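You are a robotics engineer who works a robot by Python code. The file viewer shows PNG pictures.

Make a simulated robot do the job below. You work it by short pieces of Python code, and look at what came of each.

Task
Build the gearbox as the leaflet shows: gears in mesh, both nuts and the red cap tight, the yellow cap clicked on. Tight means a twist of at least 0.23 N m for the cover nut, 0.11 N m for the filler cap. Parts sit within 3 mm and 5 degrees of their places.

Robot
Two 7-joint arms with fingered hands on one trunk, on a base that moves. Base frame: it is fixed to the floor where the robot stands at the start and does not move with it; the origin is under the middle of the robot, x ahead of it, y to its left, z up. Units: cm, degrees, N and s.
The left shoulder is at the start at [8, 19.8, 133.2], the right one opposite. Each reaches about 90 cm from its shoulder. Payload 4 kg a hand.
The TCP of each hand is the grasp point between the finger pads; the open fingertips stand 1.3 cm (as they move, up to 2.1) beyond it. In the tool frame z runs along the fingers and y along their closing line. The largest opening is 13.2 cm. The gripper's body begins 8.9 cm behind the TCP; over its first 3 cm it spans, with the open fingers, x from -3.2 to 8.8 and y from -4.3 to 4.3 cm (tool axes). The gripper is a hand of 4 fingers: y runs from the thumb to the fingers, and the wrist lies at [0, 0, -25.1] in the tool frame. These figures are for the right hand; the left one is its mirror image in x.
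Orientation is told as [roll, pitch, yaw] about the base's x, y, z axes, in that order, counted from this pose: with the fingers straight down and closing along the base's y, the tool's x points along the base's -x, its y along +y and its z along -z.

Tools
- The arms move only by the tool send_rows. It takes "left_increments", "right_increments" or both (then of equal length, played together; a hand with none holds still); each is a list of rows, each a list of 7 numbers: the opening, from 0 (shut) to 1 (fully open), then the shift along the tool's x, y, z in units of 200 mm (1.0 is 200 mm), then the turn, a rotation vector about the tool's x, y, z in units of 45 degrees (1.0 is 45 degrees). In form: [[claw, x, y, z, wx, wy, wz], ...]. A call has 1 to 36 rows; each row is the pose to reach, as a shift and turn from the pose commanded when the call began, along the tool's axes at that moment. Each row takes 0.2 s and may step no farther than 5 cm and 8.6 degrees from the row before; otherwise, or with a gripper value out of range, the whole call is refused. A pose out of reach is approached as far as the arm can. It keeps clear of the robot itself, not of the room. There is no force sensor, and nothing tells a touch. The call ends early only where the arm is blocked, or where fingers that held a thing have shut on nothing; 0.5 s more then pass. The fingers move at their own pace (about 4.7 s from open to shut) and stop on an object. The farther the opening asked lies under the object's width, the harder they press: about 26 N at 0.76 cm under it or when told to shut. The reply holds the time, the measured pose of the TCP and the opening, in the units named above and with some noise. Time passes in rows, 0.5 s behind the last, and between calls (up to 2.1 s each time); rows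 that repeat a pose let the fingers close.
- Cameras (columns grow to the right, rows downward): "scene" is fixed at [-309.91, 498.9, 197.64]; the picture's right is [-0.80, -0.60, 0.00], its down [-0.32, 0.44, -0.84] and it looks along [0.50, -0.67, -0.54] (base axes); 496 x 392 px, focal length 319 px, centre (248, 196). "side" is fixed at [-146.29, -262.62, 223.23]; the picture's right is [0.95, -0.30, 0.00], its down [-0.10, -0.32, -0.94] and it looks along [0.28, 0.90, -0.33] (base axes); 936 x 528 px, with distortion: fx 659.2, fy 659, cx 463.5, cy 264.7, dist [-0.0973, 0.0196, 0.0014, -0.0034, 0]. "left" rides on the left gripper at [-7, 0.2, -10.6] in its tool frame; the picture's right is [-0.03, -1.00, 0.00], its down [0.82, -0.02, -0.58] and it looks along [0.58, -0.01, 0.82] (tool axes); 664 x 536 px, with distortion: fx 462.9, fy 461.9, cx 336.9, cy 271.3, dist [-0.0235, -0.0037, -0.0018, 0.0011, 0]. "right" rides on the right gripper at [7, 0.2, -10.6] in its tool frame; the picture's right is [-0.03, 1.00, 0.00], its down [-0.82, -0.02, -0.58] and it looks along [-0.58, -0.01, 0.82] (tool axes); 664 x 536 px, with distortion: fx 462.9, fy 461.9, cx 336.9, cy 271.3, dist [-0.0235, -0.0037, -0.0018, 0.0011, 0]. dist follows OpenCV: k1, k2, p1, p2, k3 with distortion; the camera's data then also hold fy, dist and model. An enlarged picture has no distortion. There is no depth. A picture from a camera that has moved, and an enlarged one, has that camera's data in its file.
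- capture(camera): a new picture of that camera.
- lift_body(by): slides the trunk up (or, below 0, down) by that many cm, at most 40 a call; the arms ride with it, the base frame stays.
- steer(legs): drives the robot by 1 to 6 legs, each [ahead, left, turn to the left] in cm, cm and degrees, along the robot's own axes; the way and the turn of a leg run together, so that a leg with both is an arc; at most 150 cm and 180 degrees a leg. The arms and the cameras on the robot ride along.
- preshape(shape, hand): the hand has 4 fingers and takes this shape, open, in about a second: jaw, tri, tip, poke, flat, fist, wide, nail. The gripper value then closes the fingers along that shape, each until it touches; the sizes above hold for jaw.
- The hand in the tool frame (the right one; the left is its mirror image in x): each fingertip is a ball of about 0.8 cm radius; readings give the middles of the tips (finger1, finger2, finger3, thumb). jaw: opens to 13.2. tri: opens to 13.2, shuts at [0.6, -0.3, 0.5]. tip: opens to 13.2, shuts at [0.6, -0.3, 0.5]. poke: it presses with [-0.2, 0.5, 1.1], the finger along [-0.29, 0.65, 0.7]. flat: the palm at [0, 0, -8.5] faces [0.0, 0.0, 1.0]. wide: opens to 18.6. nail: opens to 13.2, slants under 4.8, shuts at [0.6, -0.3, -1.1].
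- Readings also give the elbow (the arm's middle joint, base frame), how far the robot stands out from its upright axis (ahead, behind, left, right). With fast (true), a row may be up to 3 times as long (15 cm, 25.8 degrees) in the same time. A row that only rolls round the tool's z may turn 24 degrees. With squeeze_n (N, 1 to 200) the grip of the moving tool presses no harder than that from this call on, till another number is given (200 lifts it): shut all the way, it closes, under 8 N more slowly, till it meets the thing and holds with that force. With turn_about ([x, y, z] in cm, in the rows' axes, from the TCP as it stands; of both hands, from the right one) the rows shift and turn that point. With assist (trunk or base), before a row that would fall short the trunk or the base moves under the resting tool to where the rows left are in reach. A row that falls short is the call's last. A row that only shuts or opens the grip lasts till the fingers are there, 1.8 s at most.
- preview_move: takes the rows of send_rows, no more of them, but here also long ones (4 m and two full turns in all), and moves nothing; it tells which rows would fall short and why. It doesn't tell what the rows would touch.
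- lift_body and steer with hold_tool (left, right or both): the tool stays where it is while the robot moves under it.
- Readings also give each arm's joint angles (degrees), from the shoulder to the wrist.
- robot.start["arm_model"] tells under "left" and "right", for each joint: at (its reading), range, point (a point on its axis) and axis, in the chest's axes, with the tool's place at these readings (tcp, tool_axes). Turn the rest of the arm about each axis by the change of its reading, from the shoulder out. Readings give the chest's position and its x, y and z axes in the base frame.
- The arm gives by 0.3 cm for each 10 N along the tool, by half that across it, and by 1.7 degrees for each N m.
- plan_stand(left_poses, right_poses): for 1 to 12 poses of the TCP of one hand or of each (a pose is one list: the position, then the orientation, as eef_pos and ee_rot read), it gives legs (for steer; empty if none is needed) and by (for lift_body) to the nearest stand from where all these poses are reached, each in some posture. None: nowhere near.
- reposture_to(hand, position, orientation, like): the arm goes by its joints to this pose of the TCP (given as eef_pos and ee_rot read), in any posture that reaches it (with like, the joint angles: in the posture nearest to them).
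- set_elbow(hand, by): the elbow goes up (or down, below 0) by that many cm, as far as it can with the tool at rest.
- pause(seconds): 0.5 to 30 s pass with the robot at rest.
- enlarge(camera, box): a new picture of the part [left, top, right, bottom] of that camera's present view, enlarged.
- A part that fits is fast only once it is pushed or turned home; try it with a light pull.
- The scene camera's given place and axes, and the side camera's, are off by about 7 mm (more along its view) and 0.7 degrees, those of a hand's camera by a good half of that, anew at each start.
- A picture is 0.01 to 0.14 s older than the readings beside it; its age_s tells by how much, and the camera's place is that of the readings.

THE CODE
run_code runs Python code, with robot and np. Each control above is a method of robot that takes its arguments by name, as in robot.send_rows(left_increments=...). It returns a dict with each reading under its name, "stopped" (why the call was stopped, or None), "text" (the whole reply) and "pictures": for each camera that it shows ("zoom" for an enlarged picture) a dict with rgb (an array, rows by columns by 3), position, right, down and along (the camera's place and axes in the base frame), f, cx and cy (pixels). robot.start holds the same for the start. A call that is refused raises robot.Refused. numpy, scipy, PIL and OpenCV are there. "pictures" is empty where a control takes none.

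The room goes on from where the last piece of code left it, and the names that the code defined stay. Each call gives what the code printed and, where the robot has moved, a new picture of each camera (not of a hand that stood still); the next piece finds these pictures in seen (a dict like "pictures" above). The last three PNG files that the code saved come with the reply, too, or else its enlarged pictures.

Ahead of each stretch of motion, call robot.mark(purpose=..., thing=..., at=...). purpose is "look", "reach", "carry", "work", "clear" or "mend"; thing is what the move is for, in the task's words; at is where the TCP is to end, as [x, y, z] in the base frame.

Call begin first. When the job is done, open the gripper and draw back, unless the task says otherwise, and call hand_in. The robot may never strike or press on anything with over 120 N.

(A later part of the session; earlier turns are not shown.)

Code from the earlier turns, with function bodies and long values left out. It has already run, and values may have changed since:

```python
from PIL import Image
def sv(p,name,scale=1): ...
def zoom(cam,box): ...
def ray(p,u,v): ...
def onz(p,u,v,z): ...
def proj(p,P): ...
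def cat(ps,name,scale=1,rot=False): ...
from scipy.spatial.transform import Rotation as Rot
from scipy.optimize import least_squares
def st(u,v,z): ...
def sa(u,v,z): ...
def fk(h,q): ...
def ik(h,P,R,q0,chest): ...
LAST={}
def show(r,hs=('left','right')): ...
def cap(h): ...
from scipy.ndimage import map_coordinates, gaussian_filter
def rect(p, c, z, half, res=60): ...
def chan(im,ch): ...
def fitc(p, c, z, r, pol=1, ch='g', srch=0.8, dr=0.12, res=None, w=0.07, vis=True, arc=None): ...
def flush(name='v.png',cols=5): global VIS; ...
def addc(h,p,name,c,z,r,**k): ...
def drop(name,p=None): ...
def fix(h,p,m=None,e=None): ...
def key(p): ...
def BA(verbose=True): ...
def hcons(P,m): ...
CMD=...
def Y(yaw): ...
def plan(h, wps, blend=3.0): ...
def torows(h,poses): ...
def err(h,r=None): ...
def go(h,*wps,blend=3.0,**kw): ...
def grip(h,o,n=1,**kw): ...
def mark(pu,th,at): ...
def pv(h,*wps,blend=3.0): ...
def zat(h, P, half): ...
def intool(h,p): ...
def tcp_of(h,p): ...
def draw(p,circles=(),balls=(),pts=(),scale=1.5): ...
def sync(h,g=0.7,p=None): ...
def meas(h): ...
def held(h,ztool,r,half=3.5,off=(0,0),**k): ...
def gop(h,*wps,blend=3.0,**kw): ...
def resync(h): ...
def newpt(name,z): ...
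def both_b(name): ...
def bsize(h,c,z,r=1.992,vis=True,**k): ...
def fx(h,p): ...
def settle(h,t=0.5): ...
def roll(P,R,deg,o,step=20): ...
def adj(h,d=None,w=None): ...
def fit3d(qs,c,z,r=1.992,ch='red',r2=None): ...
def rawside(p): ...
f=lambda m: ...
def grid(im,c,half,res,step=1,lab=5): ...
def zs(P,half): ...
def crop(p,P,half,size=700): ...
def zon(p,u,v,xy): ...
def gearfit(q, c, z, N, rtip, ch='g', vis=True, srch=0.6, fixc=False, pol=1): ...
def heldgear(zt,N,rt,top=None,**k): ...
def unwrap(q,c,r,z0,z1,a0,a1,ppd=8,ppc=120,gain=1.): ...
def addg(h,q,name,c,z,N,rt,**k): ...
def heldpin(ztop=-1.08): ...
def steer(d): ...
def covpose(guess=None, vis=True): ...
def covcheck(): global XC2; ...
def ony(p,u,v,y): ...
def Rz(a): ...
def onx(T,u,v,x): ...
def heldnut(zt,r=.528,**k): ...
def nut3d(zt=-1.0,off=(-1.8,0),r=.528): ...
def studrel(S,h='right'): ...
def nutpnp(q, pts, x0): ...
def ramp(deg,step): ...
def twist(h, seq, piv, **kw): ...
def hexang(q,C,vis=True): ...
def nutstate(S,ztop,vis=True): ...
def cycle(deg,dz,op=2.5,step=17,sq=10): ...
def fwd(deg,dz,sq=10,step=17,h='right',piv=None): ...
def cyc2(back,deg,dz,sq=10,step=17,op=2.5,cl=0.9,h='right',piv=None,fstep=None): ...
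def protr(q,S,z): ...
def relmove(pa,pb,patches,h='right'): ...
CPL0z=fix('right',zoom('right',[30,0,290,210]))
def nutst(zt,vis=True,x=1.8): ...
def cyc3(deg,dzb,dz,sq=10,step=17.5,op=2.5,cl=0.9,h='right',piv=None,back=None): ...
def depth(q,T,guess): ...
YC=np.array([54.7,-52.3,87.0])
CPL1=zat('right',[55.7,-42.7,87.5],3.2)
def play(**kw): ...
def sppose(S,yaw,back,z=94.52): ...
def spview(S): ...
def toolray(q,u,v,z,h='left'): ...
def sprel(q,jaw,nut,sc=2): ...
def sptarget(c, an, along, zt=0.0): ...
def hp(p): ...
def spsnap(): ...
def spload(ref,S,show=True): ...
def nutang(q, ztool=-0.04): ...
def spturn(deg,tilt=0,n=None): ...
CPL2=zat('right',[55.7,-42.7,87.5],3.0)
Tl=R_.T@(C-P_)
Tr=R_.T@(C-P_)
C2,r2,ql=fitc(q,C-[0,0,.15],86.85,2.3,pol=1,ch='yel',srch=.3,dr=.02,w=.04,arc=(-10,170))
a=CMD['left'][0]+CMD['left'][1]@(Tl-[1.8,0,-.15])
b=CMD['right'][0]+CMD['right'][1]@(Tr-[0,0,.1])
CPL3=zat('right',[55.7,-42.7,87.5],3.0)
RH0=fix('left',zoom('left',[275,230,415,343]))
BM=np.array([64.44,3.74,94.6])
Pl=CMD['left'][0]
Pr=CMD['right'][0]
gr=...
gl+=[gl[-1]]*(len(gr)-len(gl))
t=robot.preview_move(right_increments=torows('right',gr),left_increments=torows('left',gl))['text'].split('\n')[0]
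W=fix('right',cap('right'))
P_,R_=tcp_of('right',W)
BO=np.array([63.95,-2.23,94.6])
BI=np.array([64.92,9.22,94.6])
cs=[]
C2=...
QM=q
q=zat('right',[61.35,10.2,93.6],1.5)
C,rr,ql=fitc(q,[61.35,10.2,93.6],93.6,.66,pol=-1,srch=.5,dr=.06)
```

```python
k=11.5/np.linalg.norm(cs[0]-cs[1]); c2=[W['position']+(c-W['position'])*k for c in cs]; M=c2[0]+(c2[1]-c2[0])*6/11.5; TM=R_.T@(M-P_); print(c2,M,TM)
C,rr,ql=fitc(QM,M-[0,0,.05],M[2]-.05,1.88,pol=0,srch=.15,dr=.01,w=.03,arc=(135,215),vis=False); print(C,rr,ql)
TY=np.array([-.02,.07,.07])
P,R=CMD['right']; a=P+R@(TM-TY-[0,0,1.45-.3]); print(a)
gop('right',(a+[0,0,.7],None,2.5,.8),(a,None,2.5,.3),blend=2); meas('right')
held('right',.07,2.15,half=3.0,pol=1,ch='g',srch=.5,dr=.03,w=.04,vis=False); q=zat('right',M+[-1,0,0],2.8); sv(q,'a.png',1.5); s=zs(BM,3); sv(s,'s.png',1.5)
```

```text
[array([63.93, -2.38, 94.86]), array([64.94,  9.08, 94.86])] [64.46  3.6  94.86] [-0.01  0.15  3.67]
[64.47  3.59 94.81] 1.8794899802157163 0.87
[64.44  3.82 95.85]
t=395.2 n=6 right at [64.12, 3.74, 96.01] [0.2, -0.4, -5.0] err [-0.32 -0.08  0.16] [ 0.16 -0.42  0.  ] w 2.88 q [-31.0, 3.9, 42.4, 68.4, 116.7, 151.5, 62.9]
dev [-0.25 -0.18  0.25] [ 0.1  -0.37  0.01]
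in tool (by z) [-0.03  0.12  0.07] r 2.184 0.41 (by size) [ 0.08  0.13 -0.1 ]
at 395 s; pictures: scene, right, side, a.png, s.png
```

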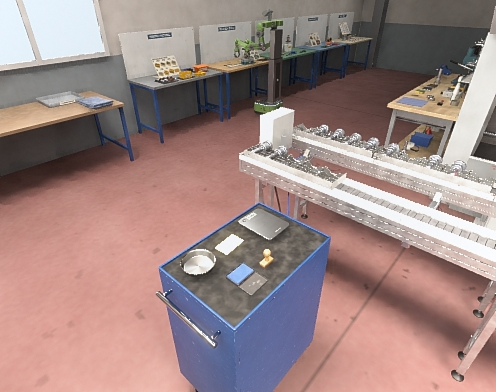

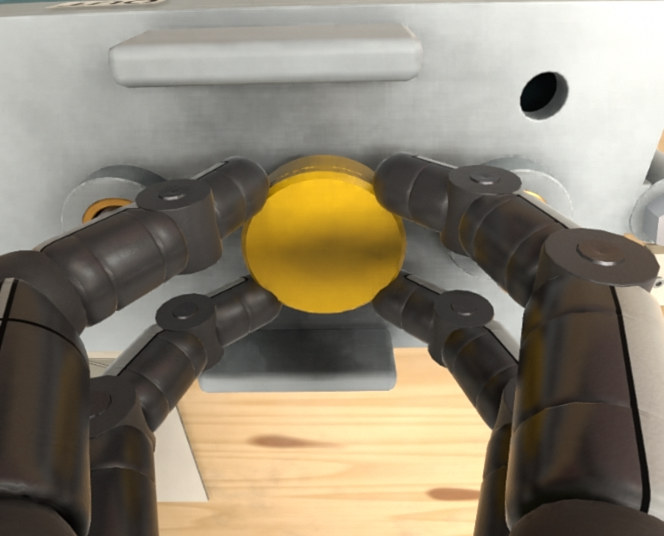

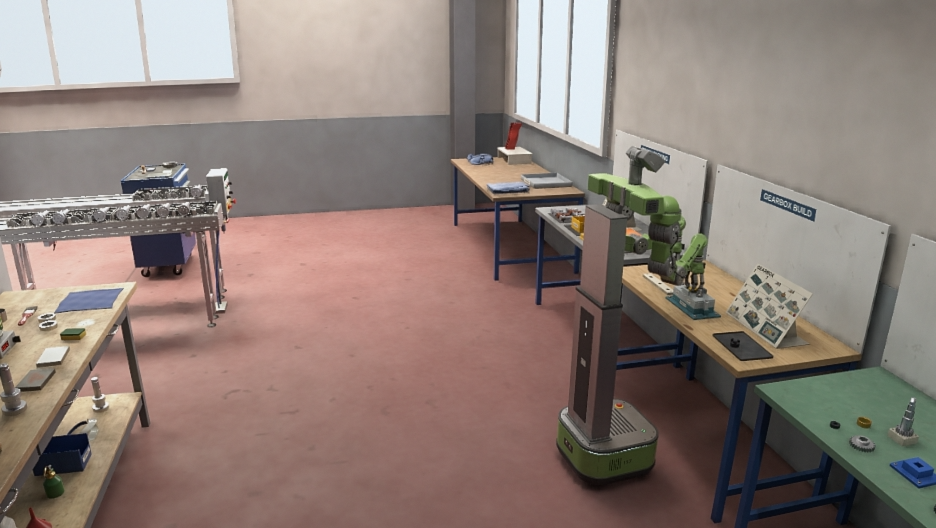

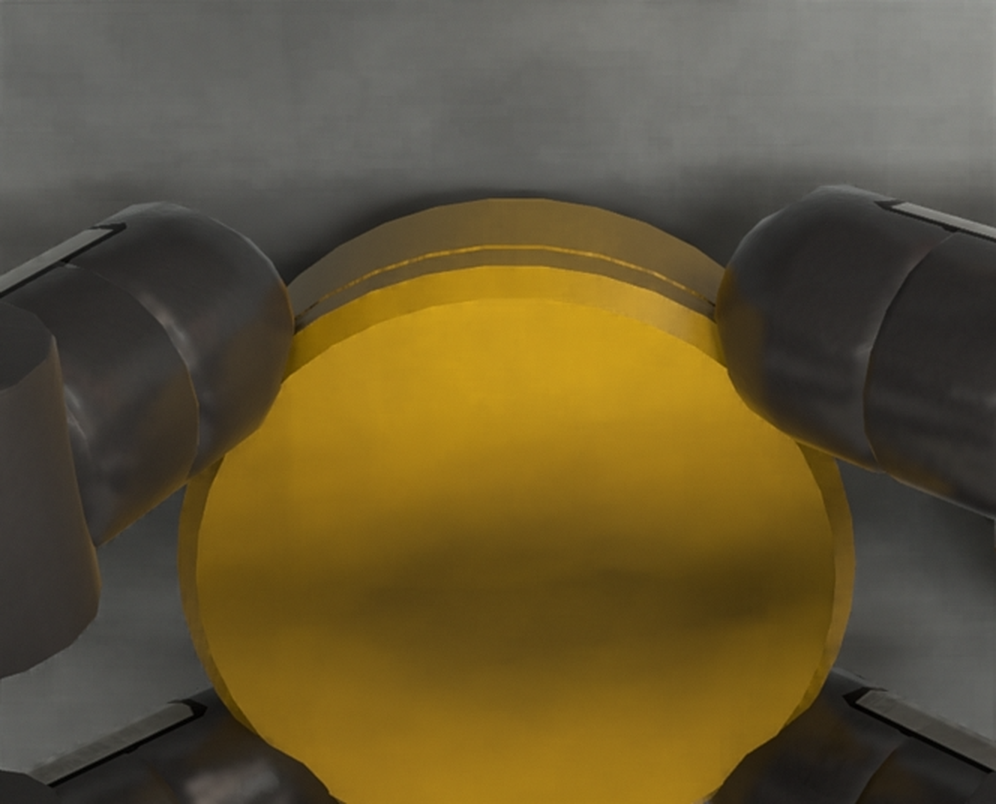

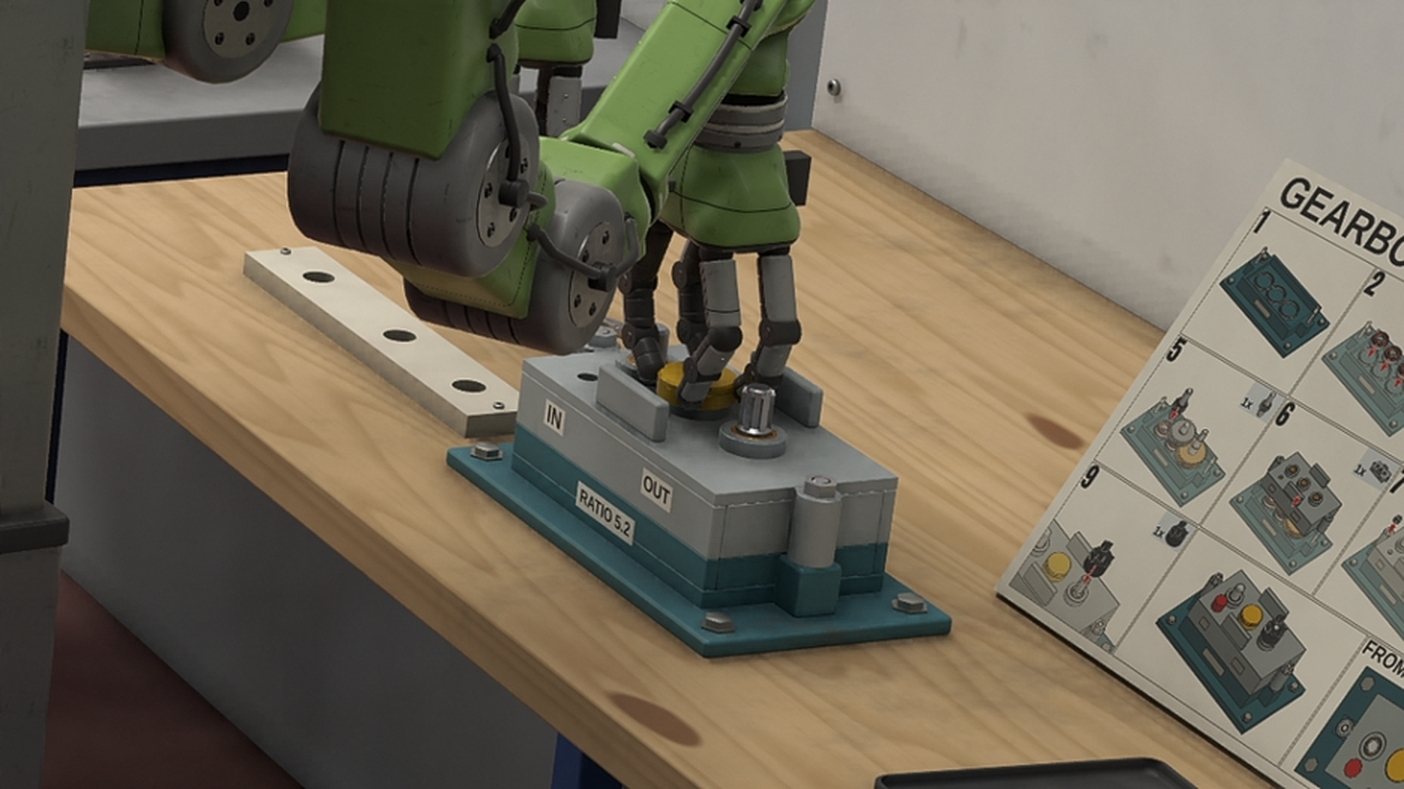

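```python
def yelstate():
    q=fix('right',zoom('right',[225,150,425,312+0])); P_,R_=tcp_of('right',q); c=P_+R_@[0,.07,0]
    C,rr,ql=fitc(q,c,c[2],2.16,pol=0,ch='g',srch=.5,dr=.02,w=.03,vis=False,arc=(145,215)); near=R_.T@(C-P_)+[rr,0,0]
    g=gaussian_filter(chan(np.asarray(q['rgb']),'yel')[:,300:360].mean(1),1); v=np.gradient(g)[:80].argmax(); o,d=ray(q,330,v+.5); o=R_.T@(o-P_); d=R_.T@d; B=o+d*(2.28-o[0])/d[0]
    p=cap('right'); z=(tcp_of('right',p)[0][2]+LAST['right_eef_pos'][2])/2
    print('near top edge x %.3f'%near[0],'bottom tool z %.2f'%B[2],'tcp z %.2f cmd %.2f'%(z,CMD['right'][0][2]),'cap bottom %.2f'%(z-B[2]),'w',LAST['right_width']); return q
q0=yelstate()
P,R=CMD['right']; mark('work','yellow cap',P+[0,0,-.9])
gop('right',(P+[.1,0,-.9],None,1.9,.22),blend=1,squeeze_n=200); meas('right'); q=yelstate(); s=zs(BM,3); sv(s,'s.png',1.5); cat([q0,q],'a.png',1)
```

```text
near top edge x 2.187 bottom tool z 0.24 tcp z 96.10 cmd 95.85 cap bottom 95.86 w 2.88
t=396.7 n=5 right at [64.32, 3.54, 95.39] [0.3, -0.4, -5.0] err [-0.22 -0.28  0.44] [ 0.26 -0.42  0.  ] w 2.89 q [-30.9, 4.4, 40.3, 69.3, 118.4, 149.7, 64.3]
dev [-0.27 -0.24  0.48] [ 0.25 -0.4   0.01]
near top edge x 2.160 bottom tool z 0.19 tcp z 95.44 cmd 94.95 cap bottom 95.25 w 2.89
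at 397 s; pictures: scene, right, side, s.png, a.png
```

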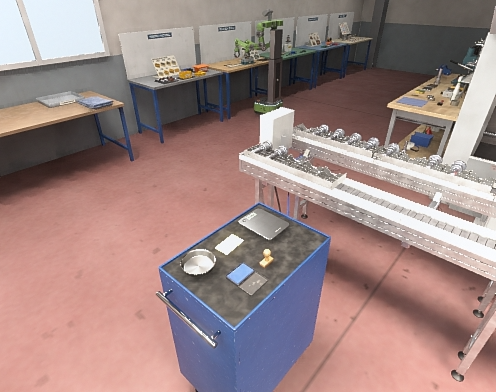

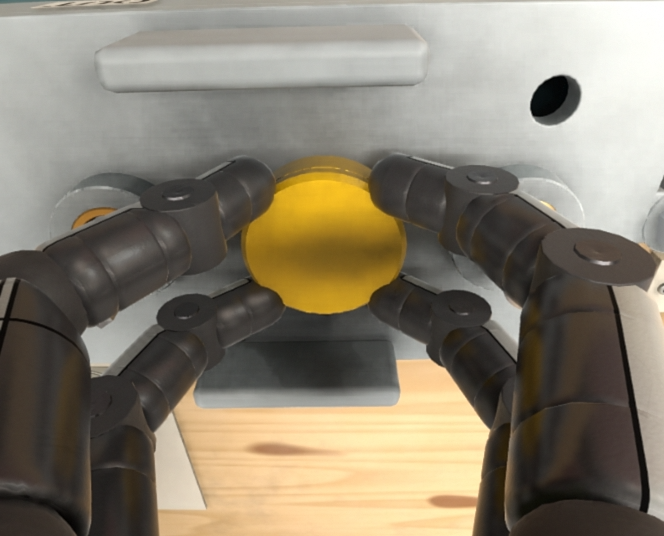

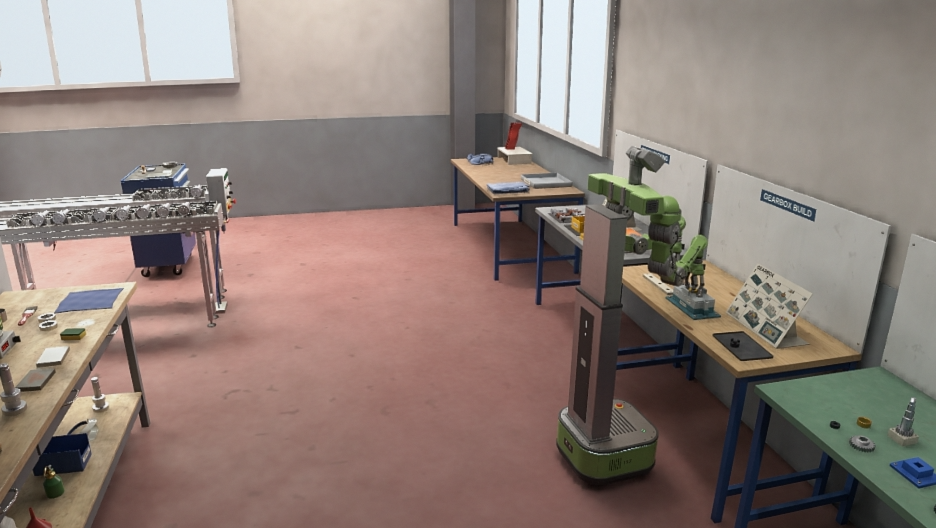

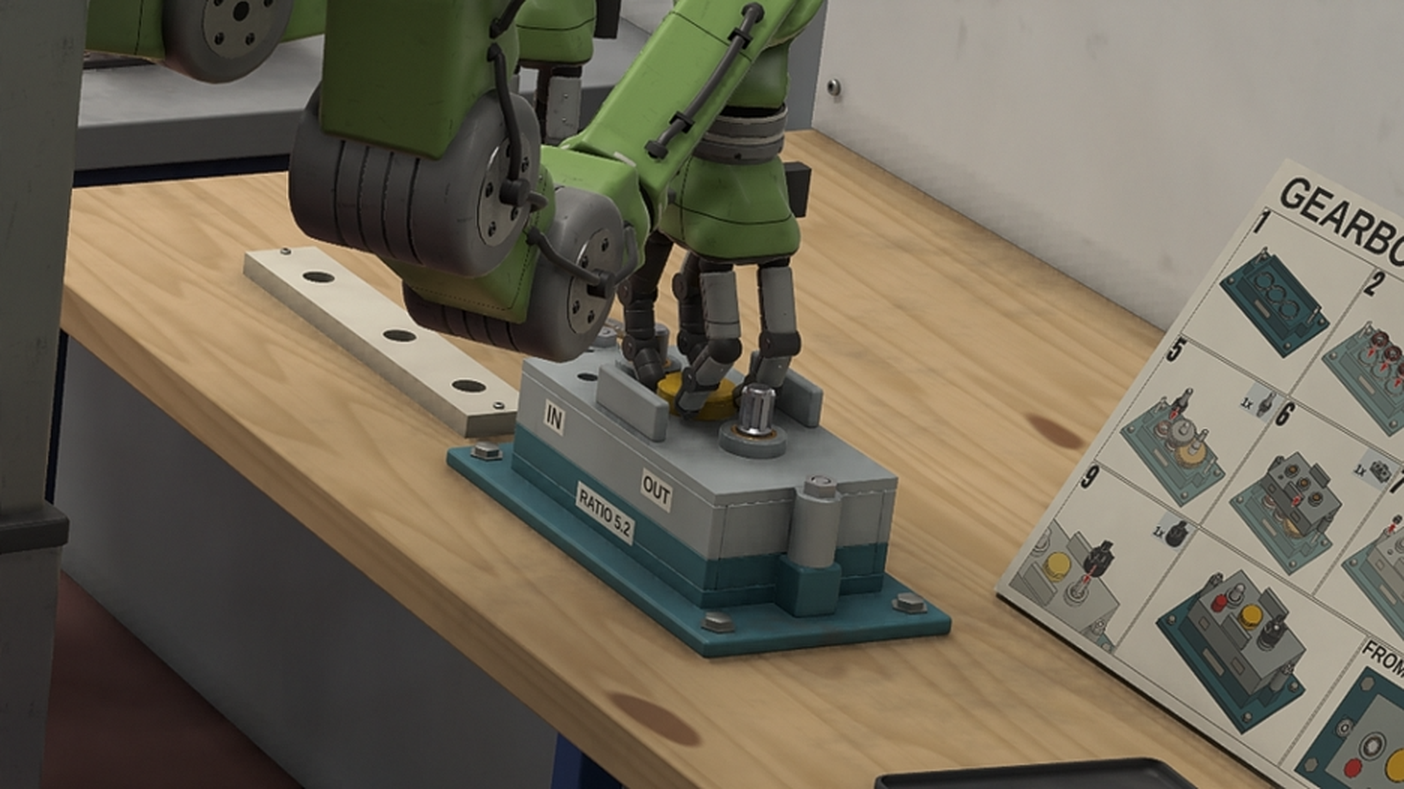

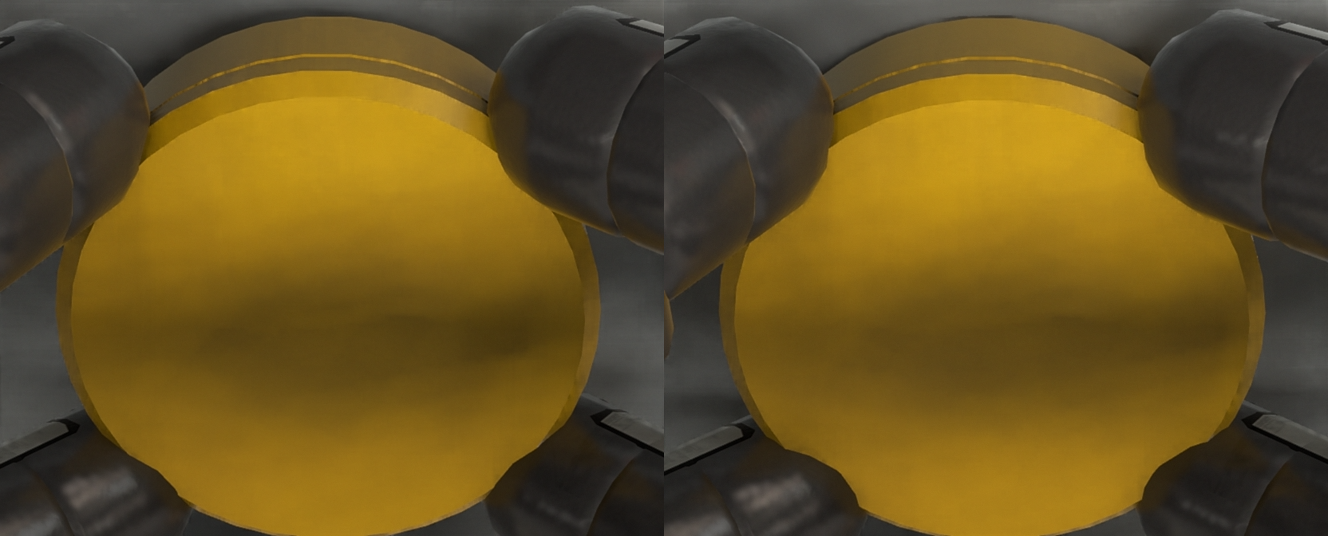

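```python
PY=[(555,99,28,93.76),(118,70,24,96.0),(408,55,24,96.0),(100,190,16,94.6),(210,395,12,96),(388,395,12,96),(280,452,20,85.25),(455,497,14,85.25),(198,503,10,85.25)]
import io,contextlib
def relq(a,b,PP,h='right'):
    with contextlib.redirect_stdout(io.StringIO()) as f: x=relmove(a,b,PP,h)
    print(f.getvalue().split('\n')[-2]); return x
Y0=cap('right'); P,R=CMD['right']
gop('right',(P+[0,0,-.7],None,1.9,.2),blend=1); meas('right'); q=yelstate(); Y1=cap('right'); relq(Y0,Y1,PY); sv(q,'a.png',1)
```

```text
t=398.0 n=4 right at [64.27, 3.68, 95.16] [0.4, -0.5, -4.9] err [-0.27 -0.14  0.91] [ 0.36 -0.53  0.1 ] w 2.95 q [-30.8, 5.4, 39.0, 69.2, 119.2, 148.7, 65.2]
dev [-0.22 -0.14  0.94] [ 0.32 -0.49  0.04]
near top edge x 2.153 bottom tool z 0.17 tcp z 95.19 cmd 94.25 cap bottom 95.02 w 2.95
move ['0.095', '0.056', '-0.158', '0.207', '-0.196', '-0.071'] sd ['0.013', '0.013', '0.025', '0.184', '0.098', '0.078']
at 398 s; pictures: scene, side, a.png
```

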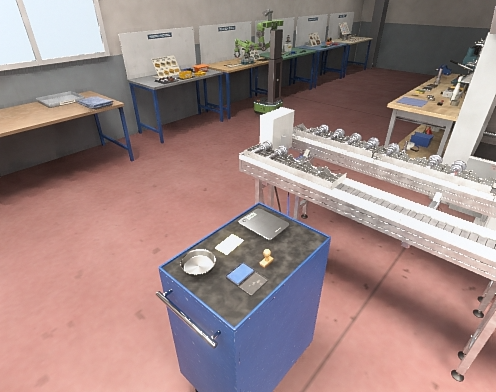

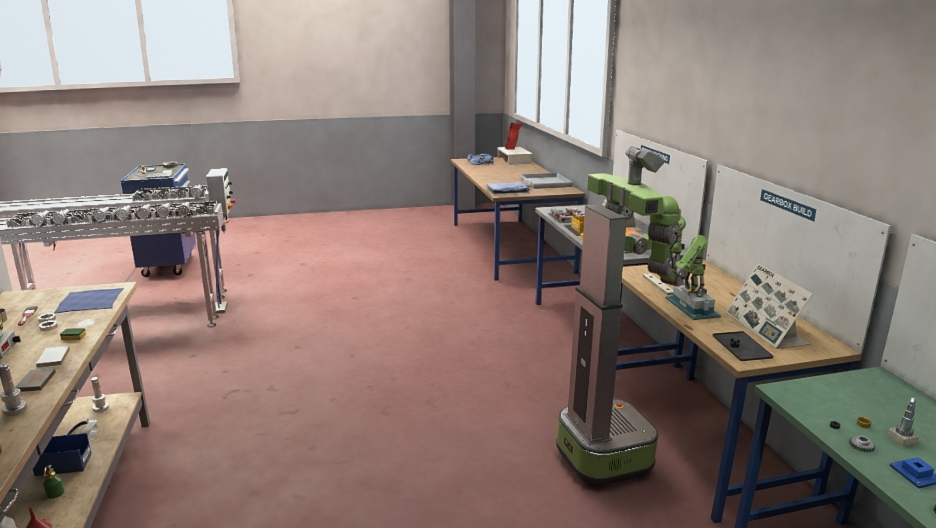

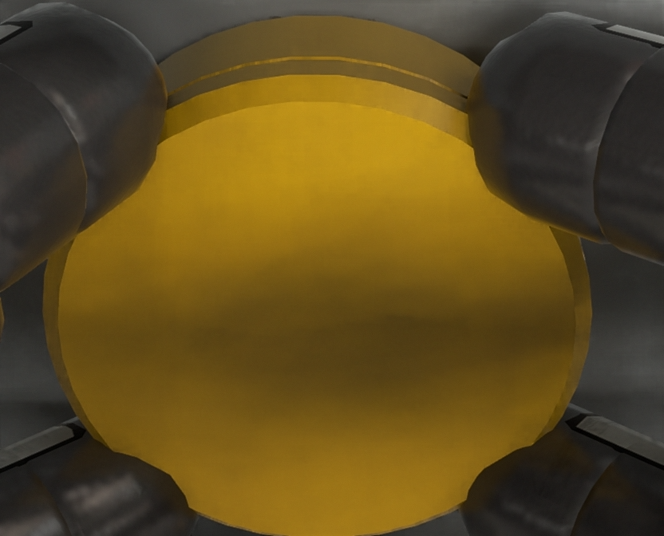

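```python
P,R=CMD['right']
gop('right',(P+[0,0,-.42],None,1.9,.2),blend=1); meas('right'); q1=yelstate(); Y2=cap('right'); relq(Y1,Y2,PY); s1=zs(BM,3)
gop('right',([P[0],P[1],95.1],None,1.9,.5),([P[0],P[1],95.48],None,1.9,.2),blend=1); meas('right'); q2=yelstate(); Y3=cap('right'); relq(Y0,Y3,PY); s2=zs(BM,3)
cat([q1,q2],'a.png',1)
Image.fromarray(np.hstack([np.asarray(s['rgb'])[215:315,400:550] for s in (s1,s2)]).astype('uint8')).resize((1800,600),Image.BICUBIC).save('s.png')
```

```text
t=399.3 n=3 right at [64.27, 3.69, 95.12] [0.4, -0.7, -4.9] err [-0.27 -0.13  1.29] [ 0.34 -0.73  0.1 ] w 2.95 q [-30.8, 5.5, 38.6, 69.5, 119.6, 148.2, 65.5]
dev [-0.2  -0.12  1.38] [ 0.39 -0.75  0.08]
near top edge x 2.134 bottom tool z 0.11 tcp z 95.21 cmd 93.83 cap bottom 95.10 w 2.95
move ['-0.003', '0.007', '-0.040', '0.148', '-0.240', '0.030'] sd ['0.004', '0.004', '0.008', '0.056', '0.030', '0.024']
t=400.8 n=5 right at [64.37, 3.63, 95.27] [0.0, -0.2, -4.8] err [-0.17 -0.19 -0.21] [-0.02 -0.2   0.2 ] w 2.81 q [-31.1, 4.5, 40.5, 68.9, 117.8, 150.2, 64.0]
dev [-0.18 -0.19 -0.15] [-0.03 -0.15  0.15]
near top edge x 2.174 bottom tool z 0.23 tcp z 95.33 cmd 95.48 cap bottom 95.11 w 2.81
move ['0.074', '0.070', '-0.060', '-0.249', '0.248', '0.062'] sd ['0.004', '0.004', '0.008', '0.057', '0.030', '0.024']
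at 401 s; pictures: scene, side, a.png, s.png
```

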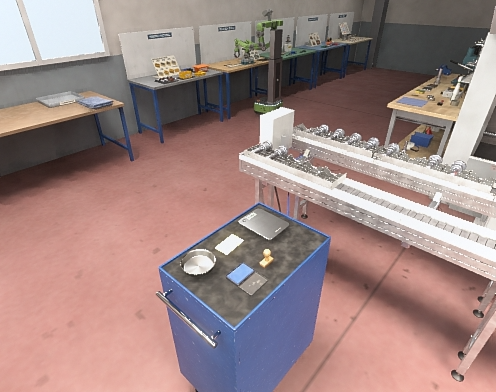

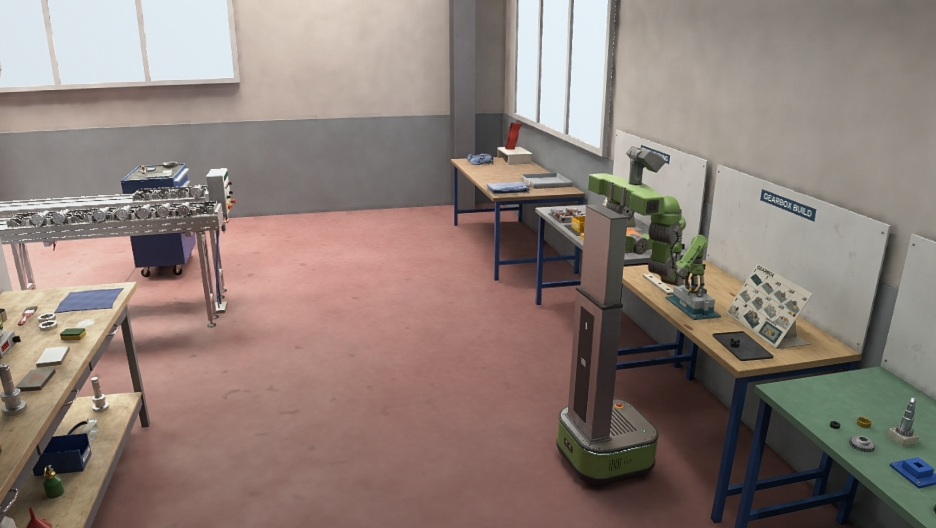

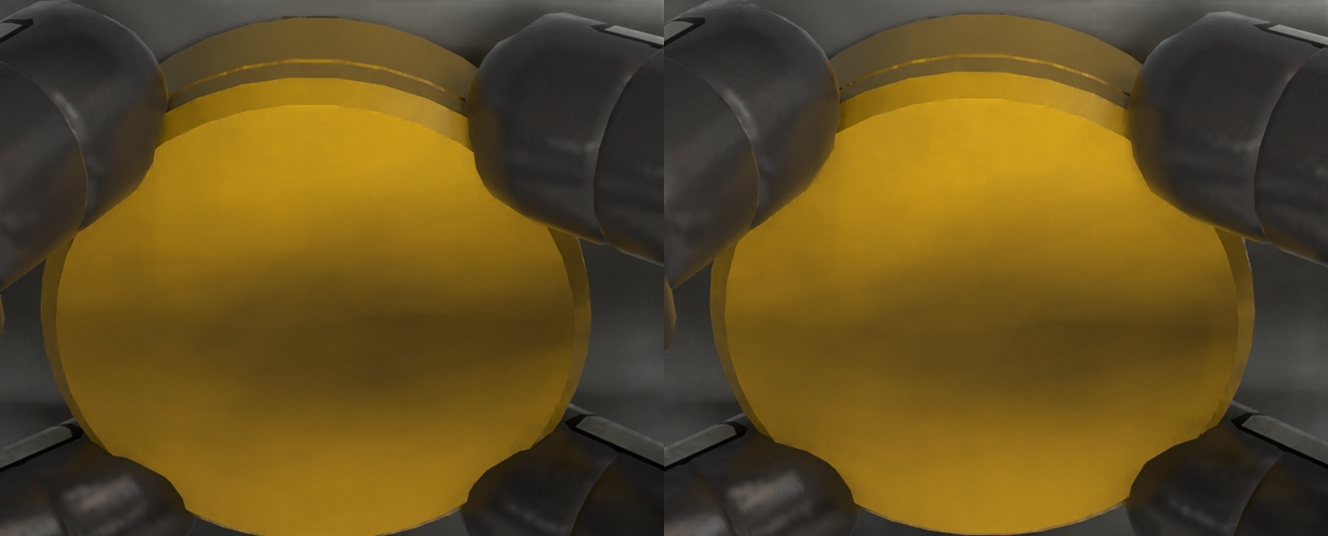

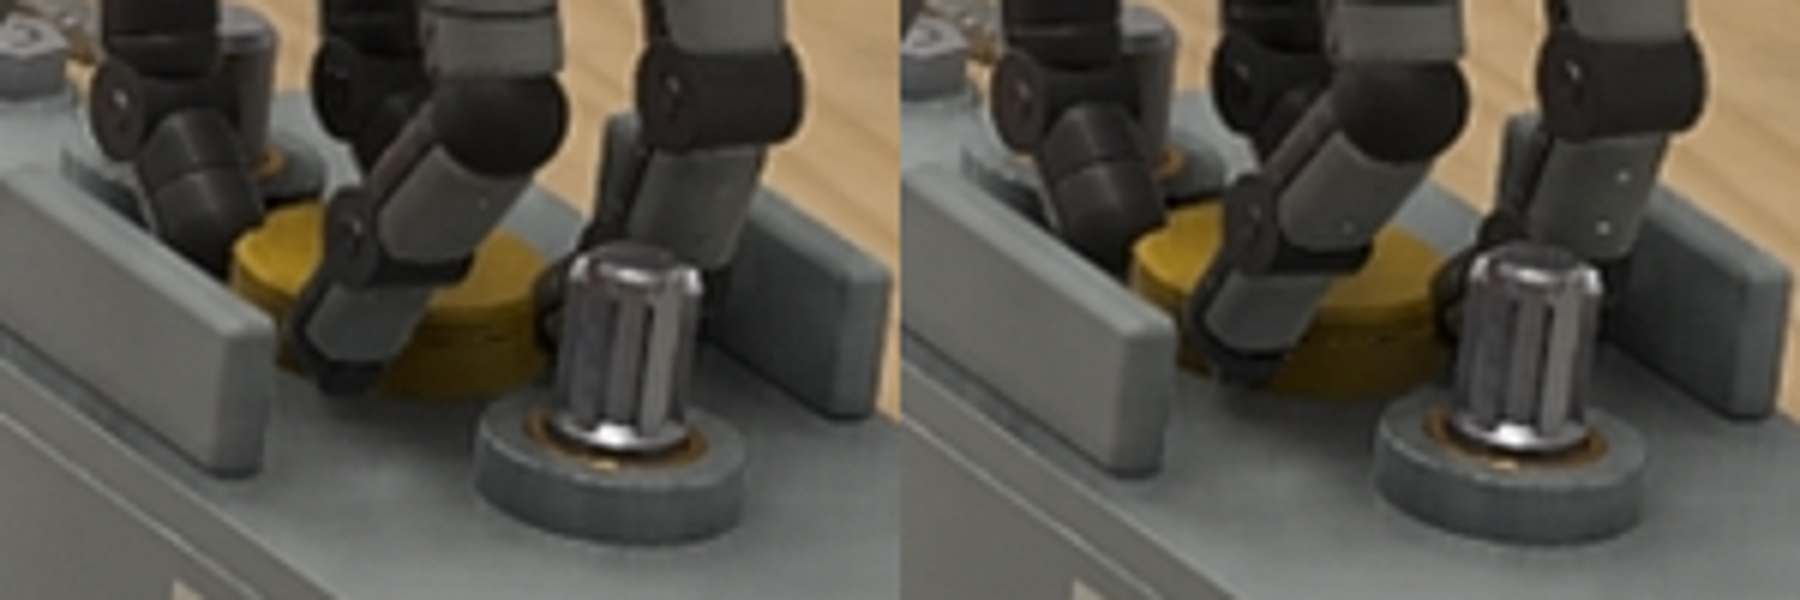

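```python
KC=np.array([55.7,-42.5,87.55]); obs=[]
def gam(p,g=.55):
    q=dict(p); q['rgb']=(255*(np.asarray(p['rgb'])/255.)**g).astype('uint8'); return q
Image.fromarray(np.hstack([rect(gam(p),KC,KC[2],2.8,80) for p in (CPL0z,CPL1,CPL2,CPL3)])).save('a.png')
cat([gam(CPL0z),gam(CPL3)],'b.png',1.3)
for p in (CPL0z,CPL1,CPL2,CPL3): print(p['position'])
```

```text
[ 54.33 -39.26  97.09]
[ 53.   -58.94 103.73]
[ 52.92 -59.13 100.86]
[ 53.02 -59.    97.74]
at 401 s; pictures: a.png, b.png
```

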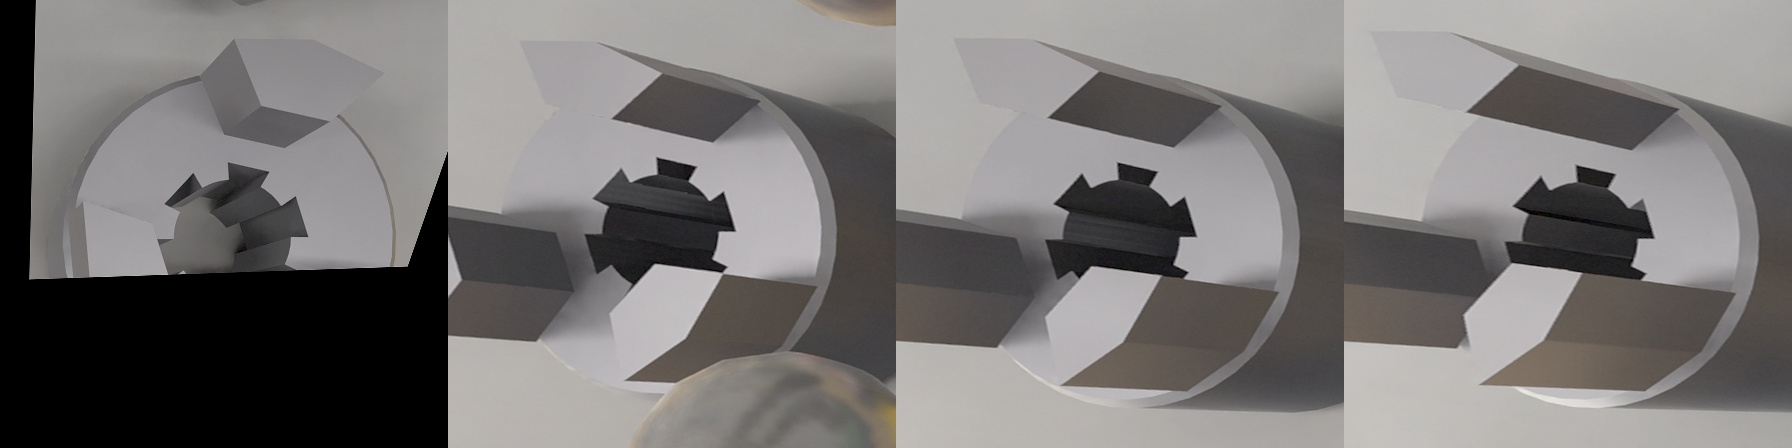

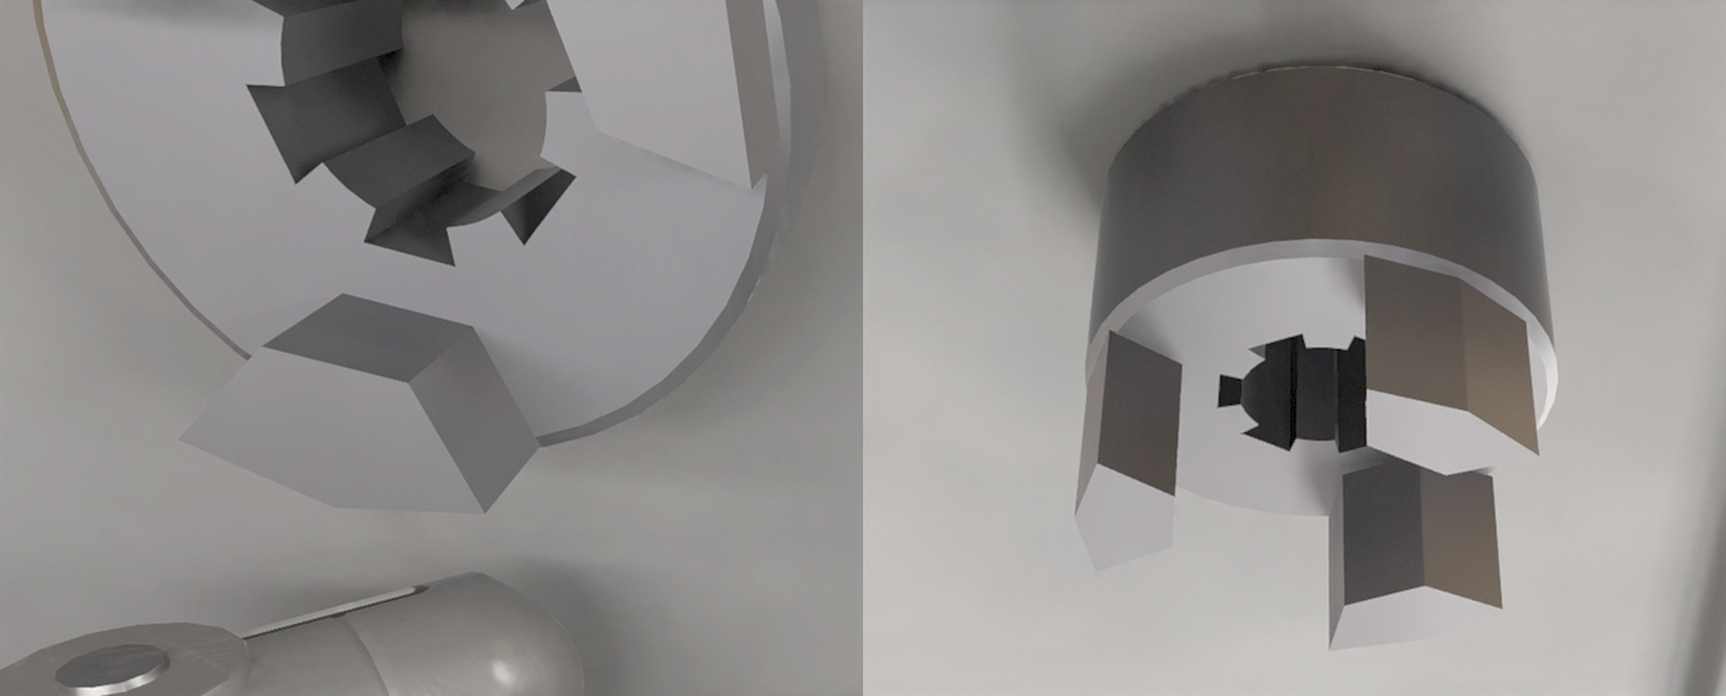

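```python
KC=np.array([55.6,-42.55,87.55]); FH=np.array([61.44,10.14,93.76])
P,R=CMD['right']; P=np.array([P[0],P[1],95.15])
mark('clear','yellow cap',[KC[0],KC[1],91.3])
gr=[(P,R,1.9),(P,R,4.0)]; play(right=gr)
mark('carry','red cap',FH-Y(184)@np.array([1.8,0,0])+[0,0,2])
gr=plan('right',[(P+[0,0,5],None,4.0,1.8),([61,-14,100],-8,4.3,4.3),([KC[0]+.3,KC[1]+3,94.5],-13,4.3,4.3),([KC[0],KC[1],91.3],-13,4.3,2)])
tg=FH-Y(184)@np.array([1.8,0,0])+[.2,0,0]
gl=plan('left',[([61,16,99.6],178,1.3,2.5),([tg[0],tg[1]+.5,99],184,1.3,2),([tg[0],tg[1],97.1],184,1.3,1.0)]); gl=[(CMD['left'][0],CMD['left'][1],1.3)]*(len(gr)-len(gl)+1)+gl; gr+=[gr[-1]]
t=robot.preview_move(right_increments=torows('right',gr),left_increments=torows('left',gl))['text'].split('\n')[0]; print(len(gr),t)
if 'every row' in t:
    play(left=gl,right=gr); meas('left'); meas('right')
    RH2=fix('left',zoom('left',[265,205,425,334])); sv(RH2,'a.png',1.5); s=zs(FH,3); sv(s,'s.png',1.8)
```

```text
t=402.5 n=2 right at [64.26, 3.77, 95.04] [0.1, -0.3, -4.9] err [-0.28 -0.05 -0.11] [ 0.07 -0.31  0.1 ] w 3.84 q [-31.1, 4.6, 39.9, 69.3, 118.3, 149.7, 64.5]
18 every row is in reach
t=407.3 n=18 left at [59.62, 10.11, 97.28] [0.1, -0.3, -176.1] err [-0.22  0.1   0.18] [-0.12  0.29 -0.1 ] w 1.87 q [-15.7, -34.6, 85.8, 58.7, 55.8, -142.2, -14.8]
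t=407.3 n=18 right at [55.41, -42.64, 91.16] [0.3, -0.3, -12.7] err [-0.19 -0.09 -0.14] [ 0.23 -0.36  0.3 ] w 4.35 q [37.6, -21.1, 60.8, 67.8, 128.7, 136.9, 13.7]
dev [-0.17  0.15  0.13] [-0.04  0.3  -0.11]
dev [-0.13 -0.1  -0.04] [ 0.19 -0.35  0.26]
at 408 s; pictures: scene, right, left, side, a.png, s.png
```

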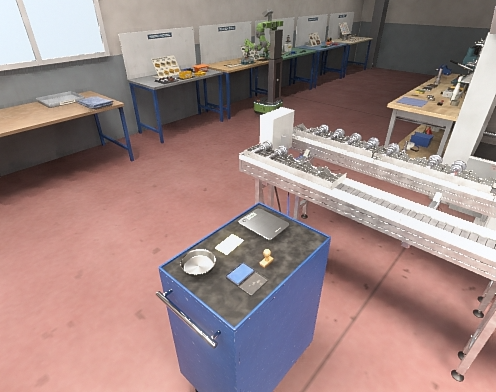

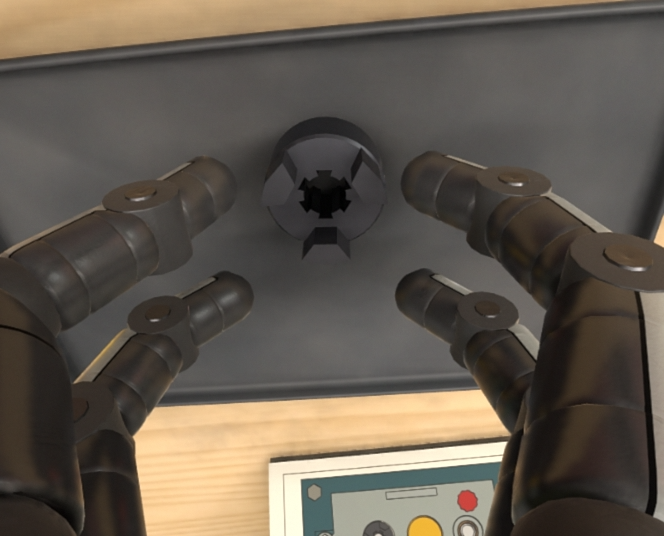

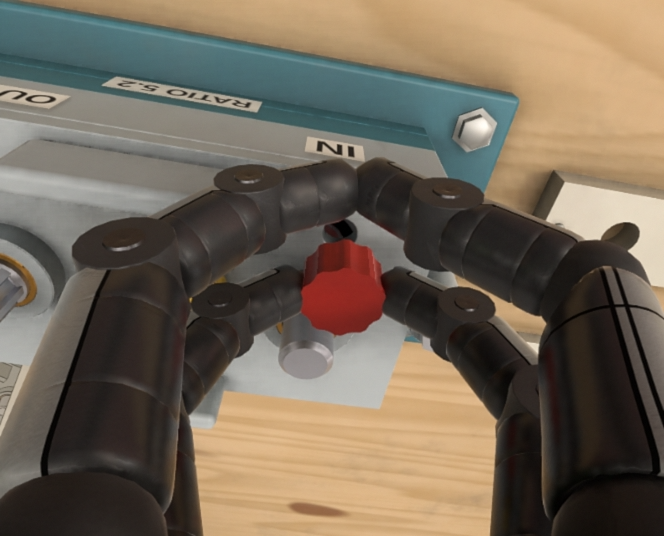

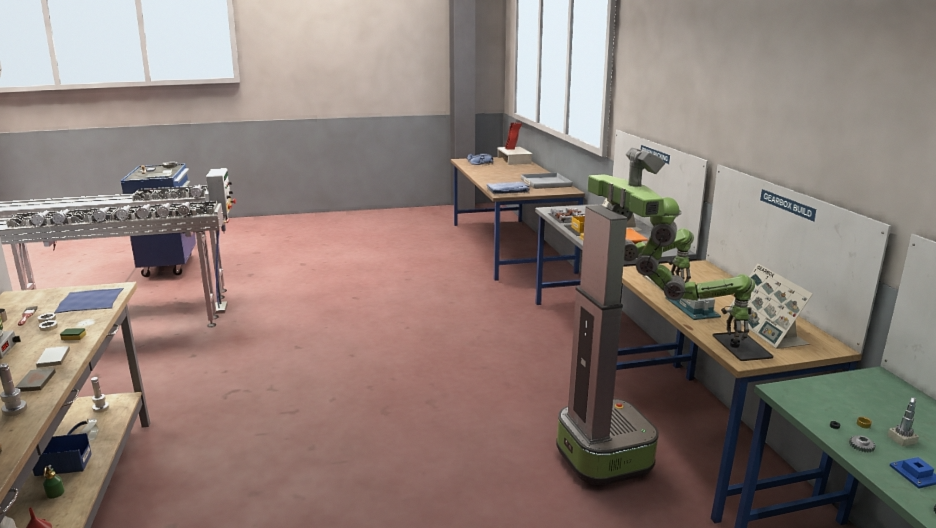

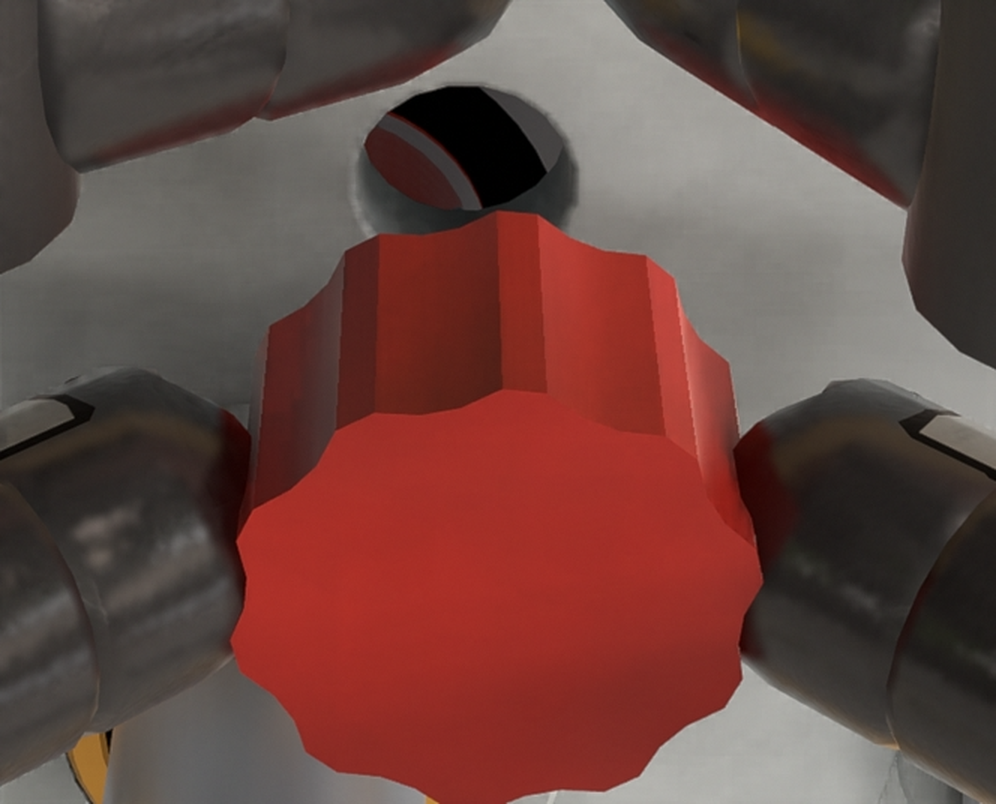

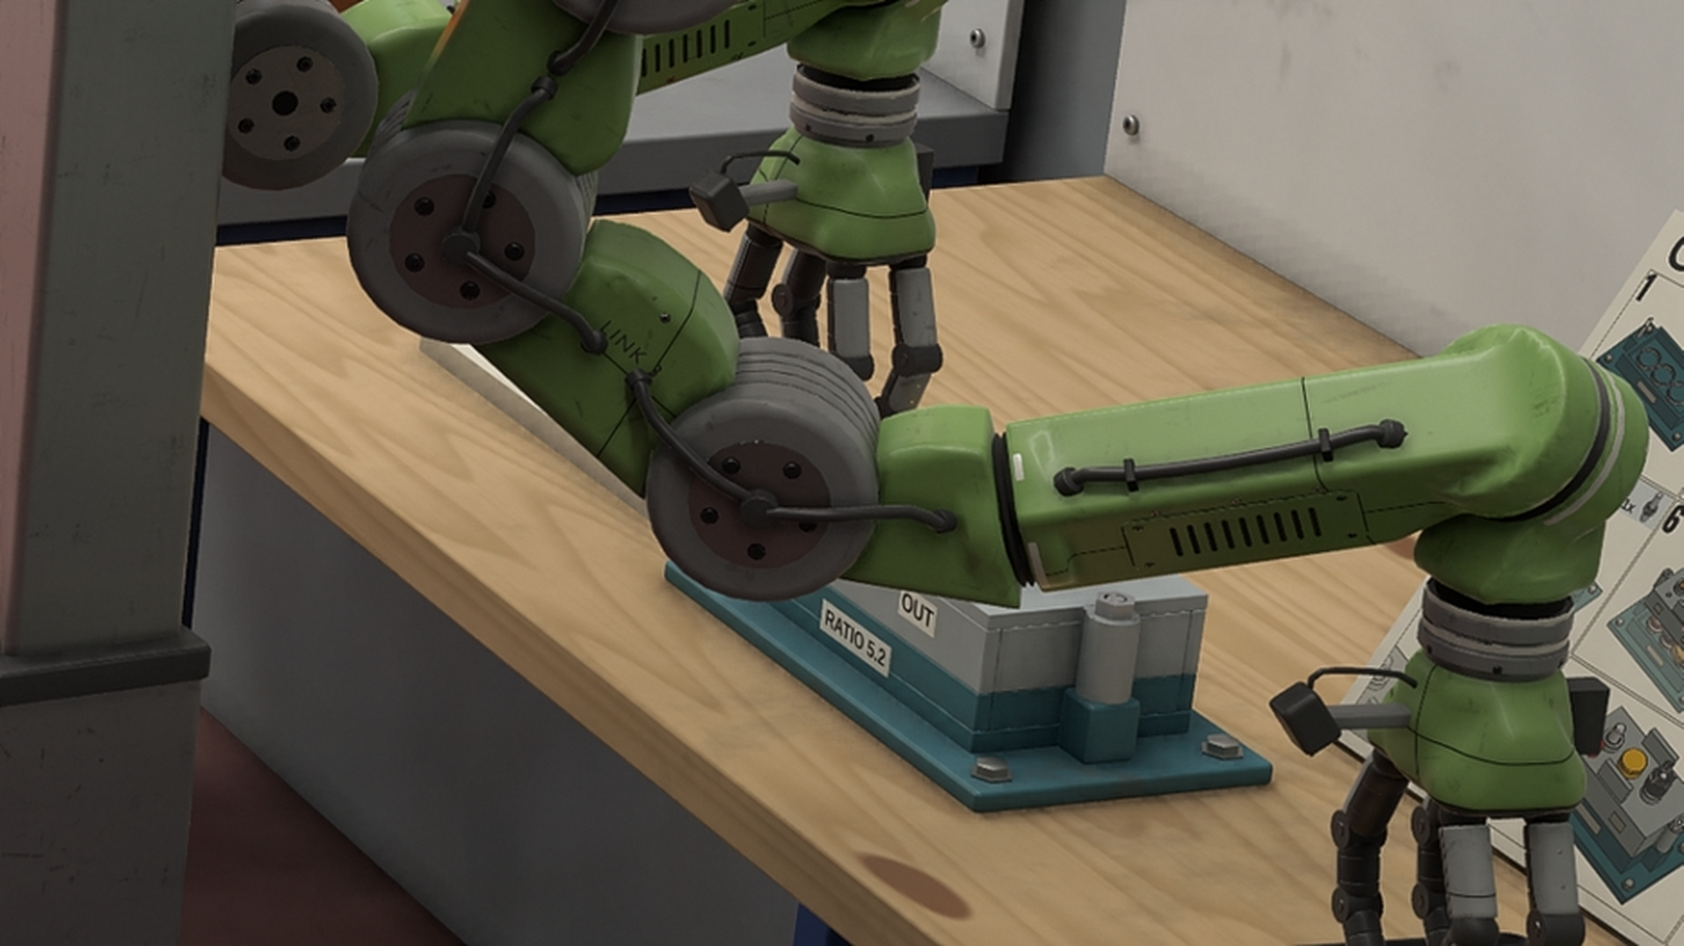

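```python
def capfit(q,pts,sc,x0=(1.8,0,-.15,0,0,0,1.5,4.5)):
    P_,R_=tcp_of('left',q)
    def V(x,k,sg,top):
        a=np.radians(180+36*k+sg*x[7]+x[5]); return P_+R_@(x[:3]+Rot.from_rotvec(np.radians([x[3],x[4],0])).apply([1.3*np.cos(a),1.3*np.sin(a),0 if top else x[6]]))
    s_=least_squares(lambda x:np.concatenate([proj(q,V(x,k,sg,t))[0]-[u/sc,v/sc] for k,sg,t,u,v in pts]),x0); print('cap',s_.x,'rms',s_.fun.std().round(2)); return s_.x
pts=[(0,-1,1,503,390),(0,1,1,547,393),(1,-1,1,665,435),(1,1,1,697,457),(2,-1,1,756,546),(2,1,1,763,581),(3,-1,1,742,677),(3,1,1,726,707),(4,-1,1,639,776),(4,1,1,602,792),(-1,1,1,373,413),(-1,-1,1,337,429),(-2,1,1,252,510),(-2,-1,1,236,541),(-3,1,1,231,641),(-3,-1,1,240,673),(-4,1,1,304,751),(-4,-1,1,337,772),(0,-1,0,498,211),(0,1,0,538,214),(1,-1,0,647,256),(1,1,0,675,278),(-1,1,0,379,235),(-1,-1,0,346,252),(-2,1,0,270,326),(2,-1,0,728,361)]
XC=capfit(RH2,pts,1.5); P_,R_=tcp_of('left',RH2)
C,rr,ql=fitc(RH2,FH,FH[2],.65,pol=-1,srch=.4,dr=.04,w=.04,arc=(70,290)); print(C,rr,ql,R_.T@(C-P_))
q=zat('left',[64.92,9.22,97.1],1.6); C2,rr,ql=fitc(q,[64.92,9.22,97.1],97.1,.8,pol=0,srch=.6,dr=.1,w=.04); print(C2,rr,ql,R_.T@(C2-P_))
W=fix('left',cap('left'))
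for u,v,x in [(214,303,.9),(464,305,.9),(245,178,-2.7),(447,190,-2.7)]:
    o,d=ray(W,u,v); o=R_.T@(o-P_); d=R_.T@d; print('knuckle',o+d*(x-o[0])/d[0])
flush(); CPL4=zat('right',KC,2.8); LF=fix('right',zoom('right',[320,440,439,536]))
```

```text
cap [ 1.79  0.04 -0.26  0.    0.73  4.25  1.59  4.5 ] rms 0.7
[61.3  10.18 93.76] 0.6490027664043998 0.48 [1.57 0.15 3.42]
[64.65  9.26 97.1 ] 0.7620880349142379 0.72 [4.84 1.29 0.06]
knuckle [ 0.9   3.59 -1.46]
knuckle [ 0.9  -3.16 -1.37]
knuckle [-2.7   2.44 -1.4 ]
knuckle [-2.7  -2.02 -1.81]
at 408 s; pictures: v.png
```

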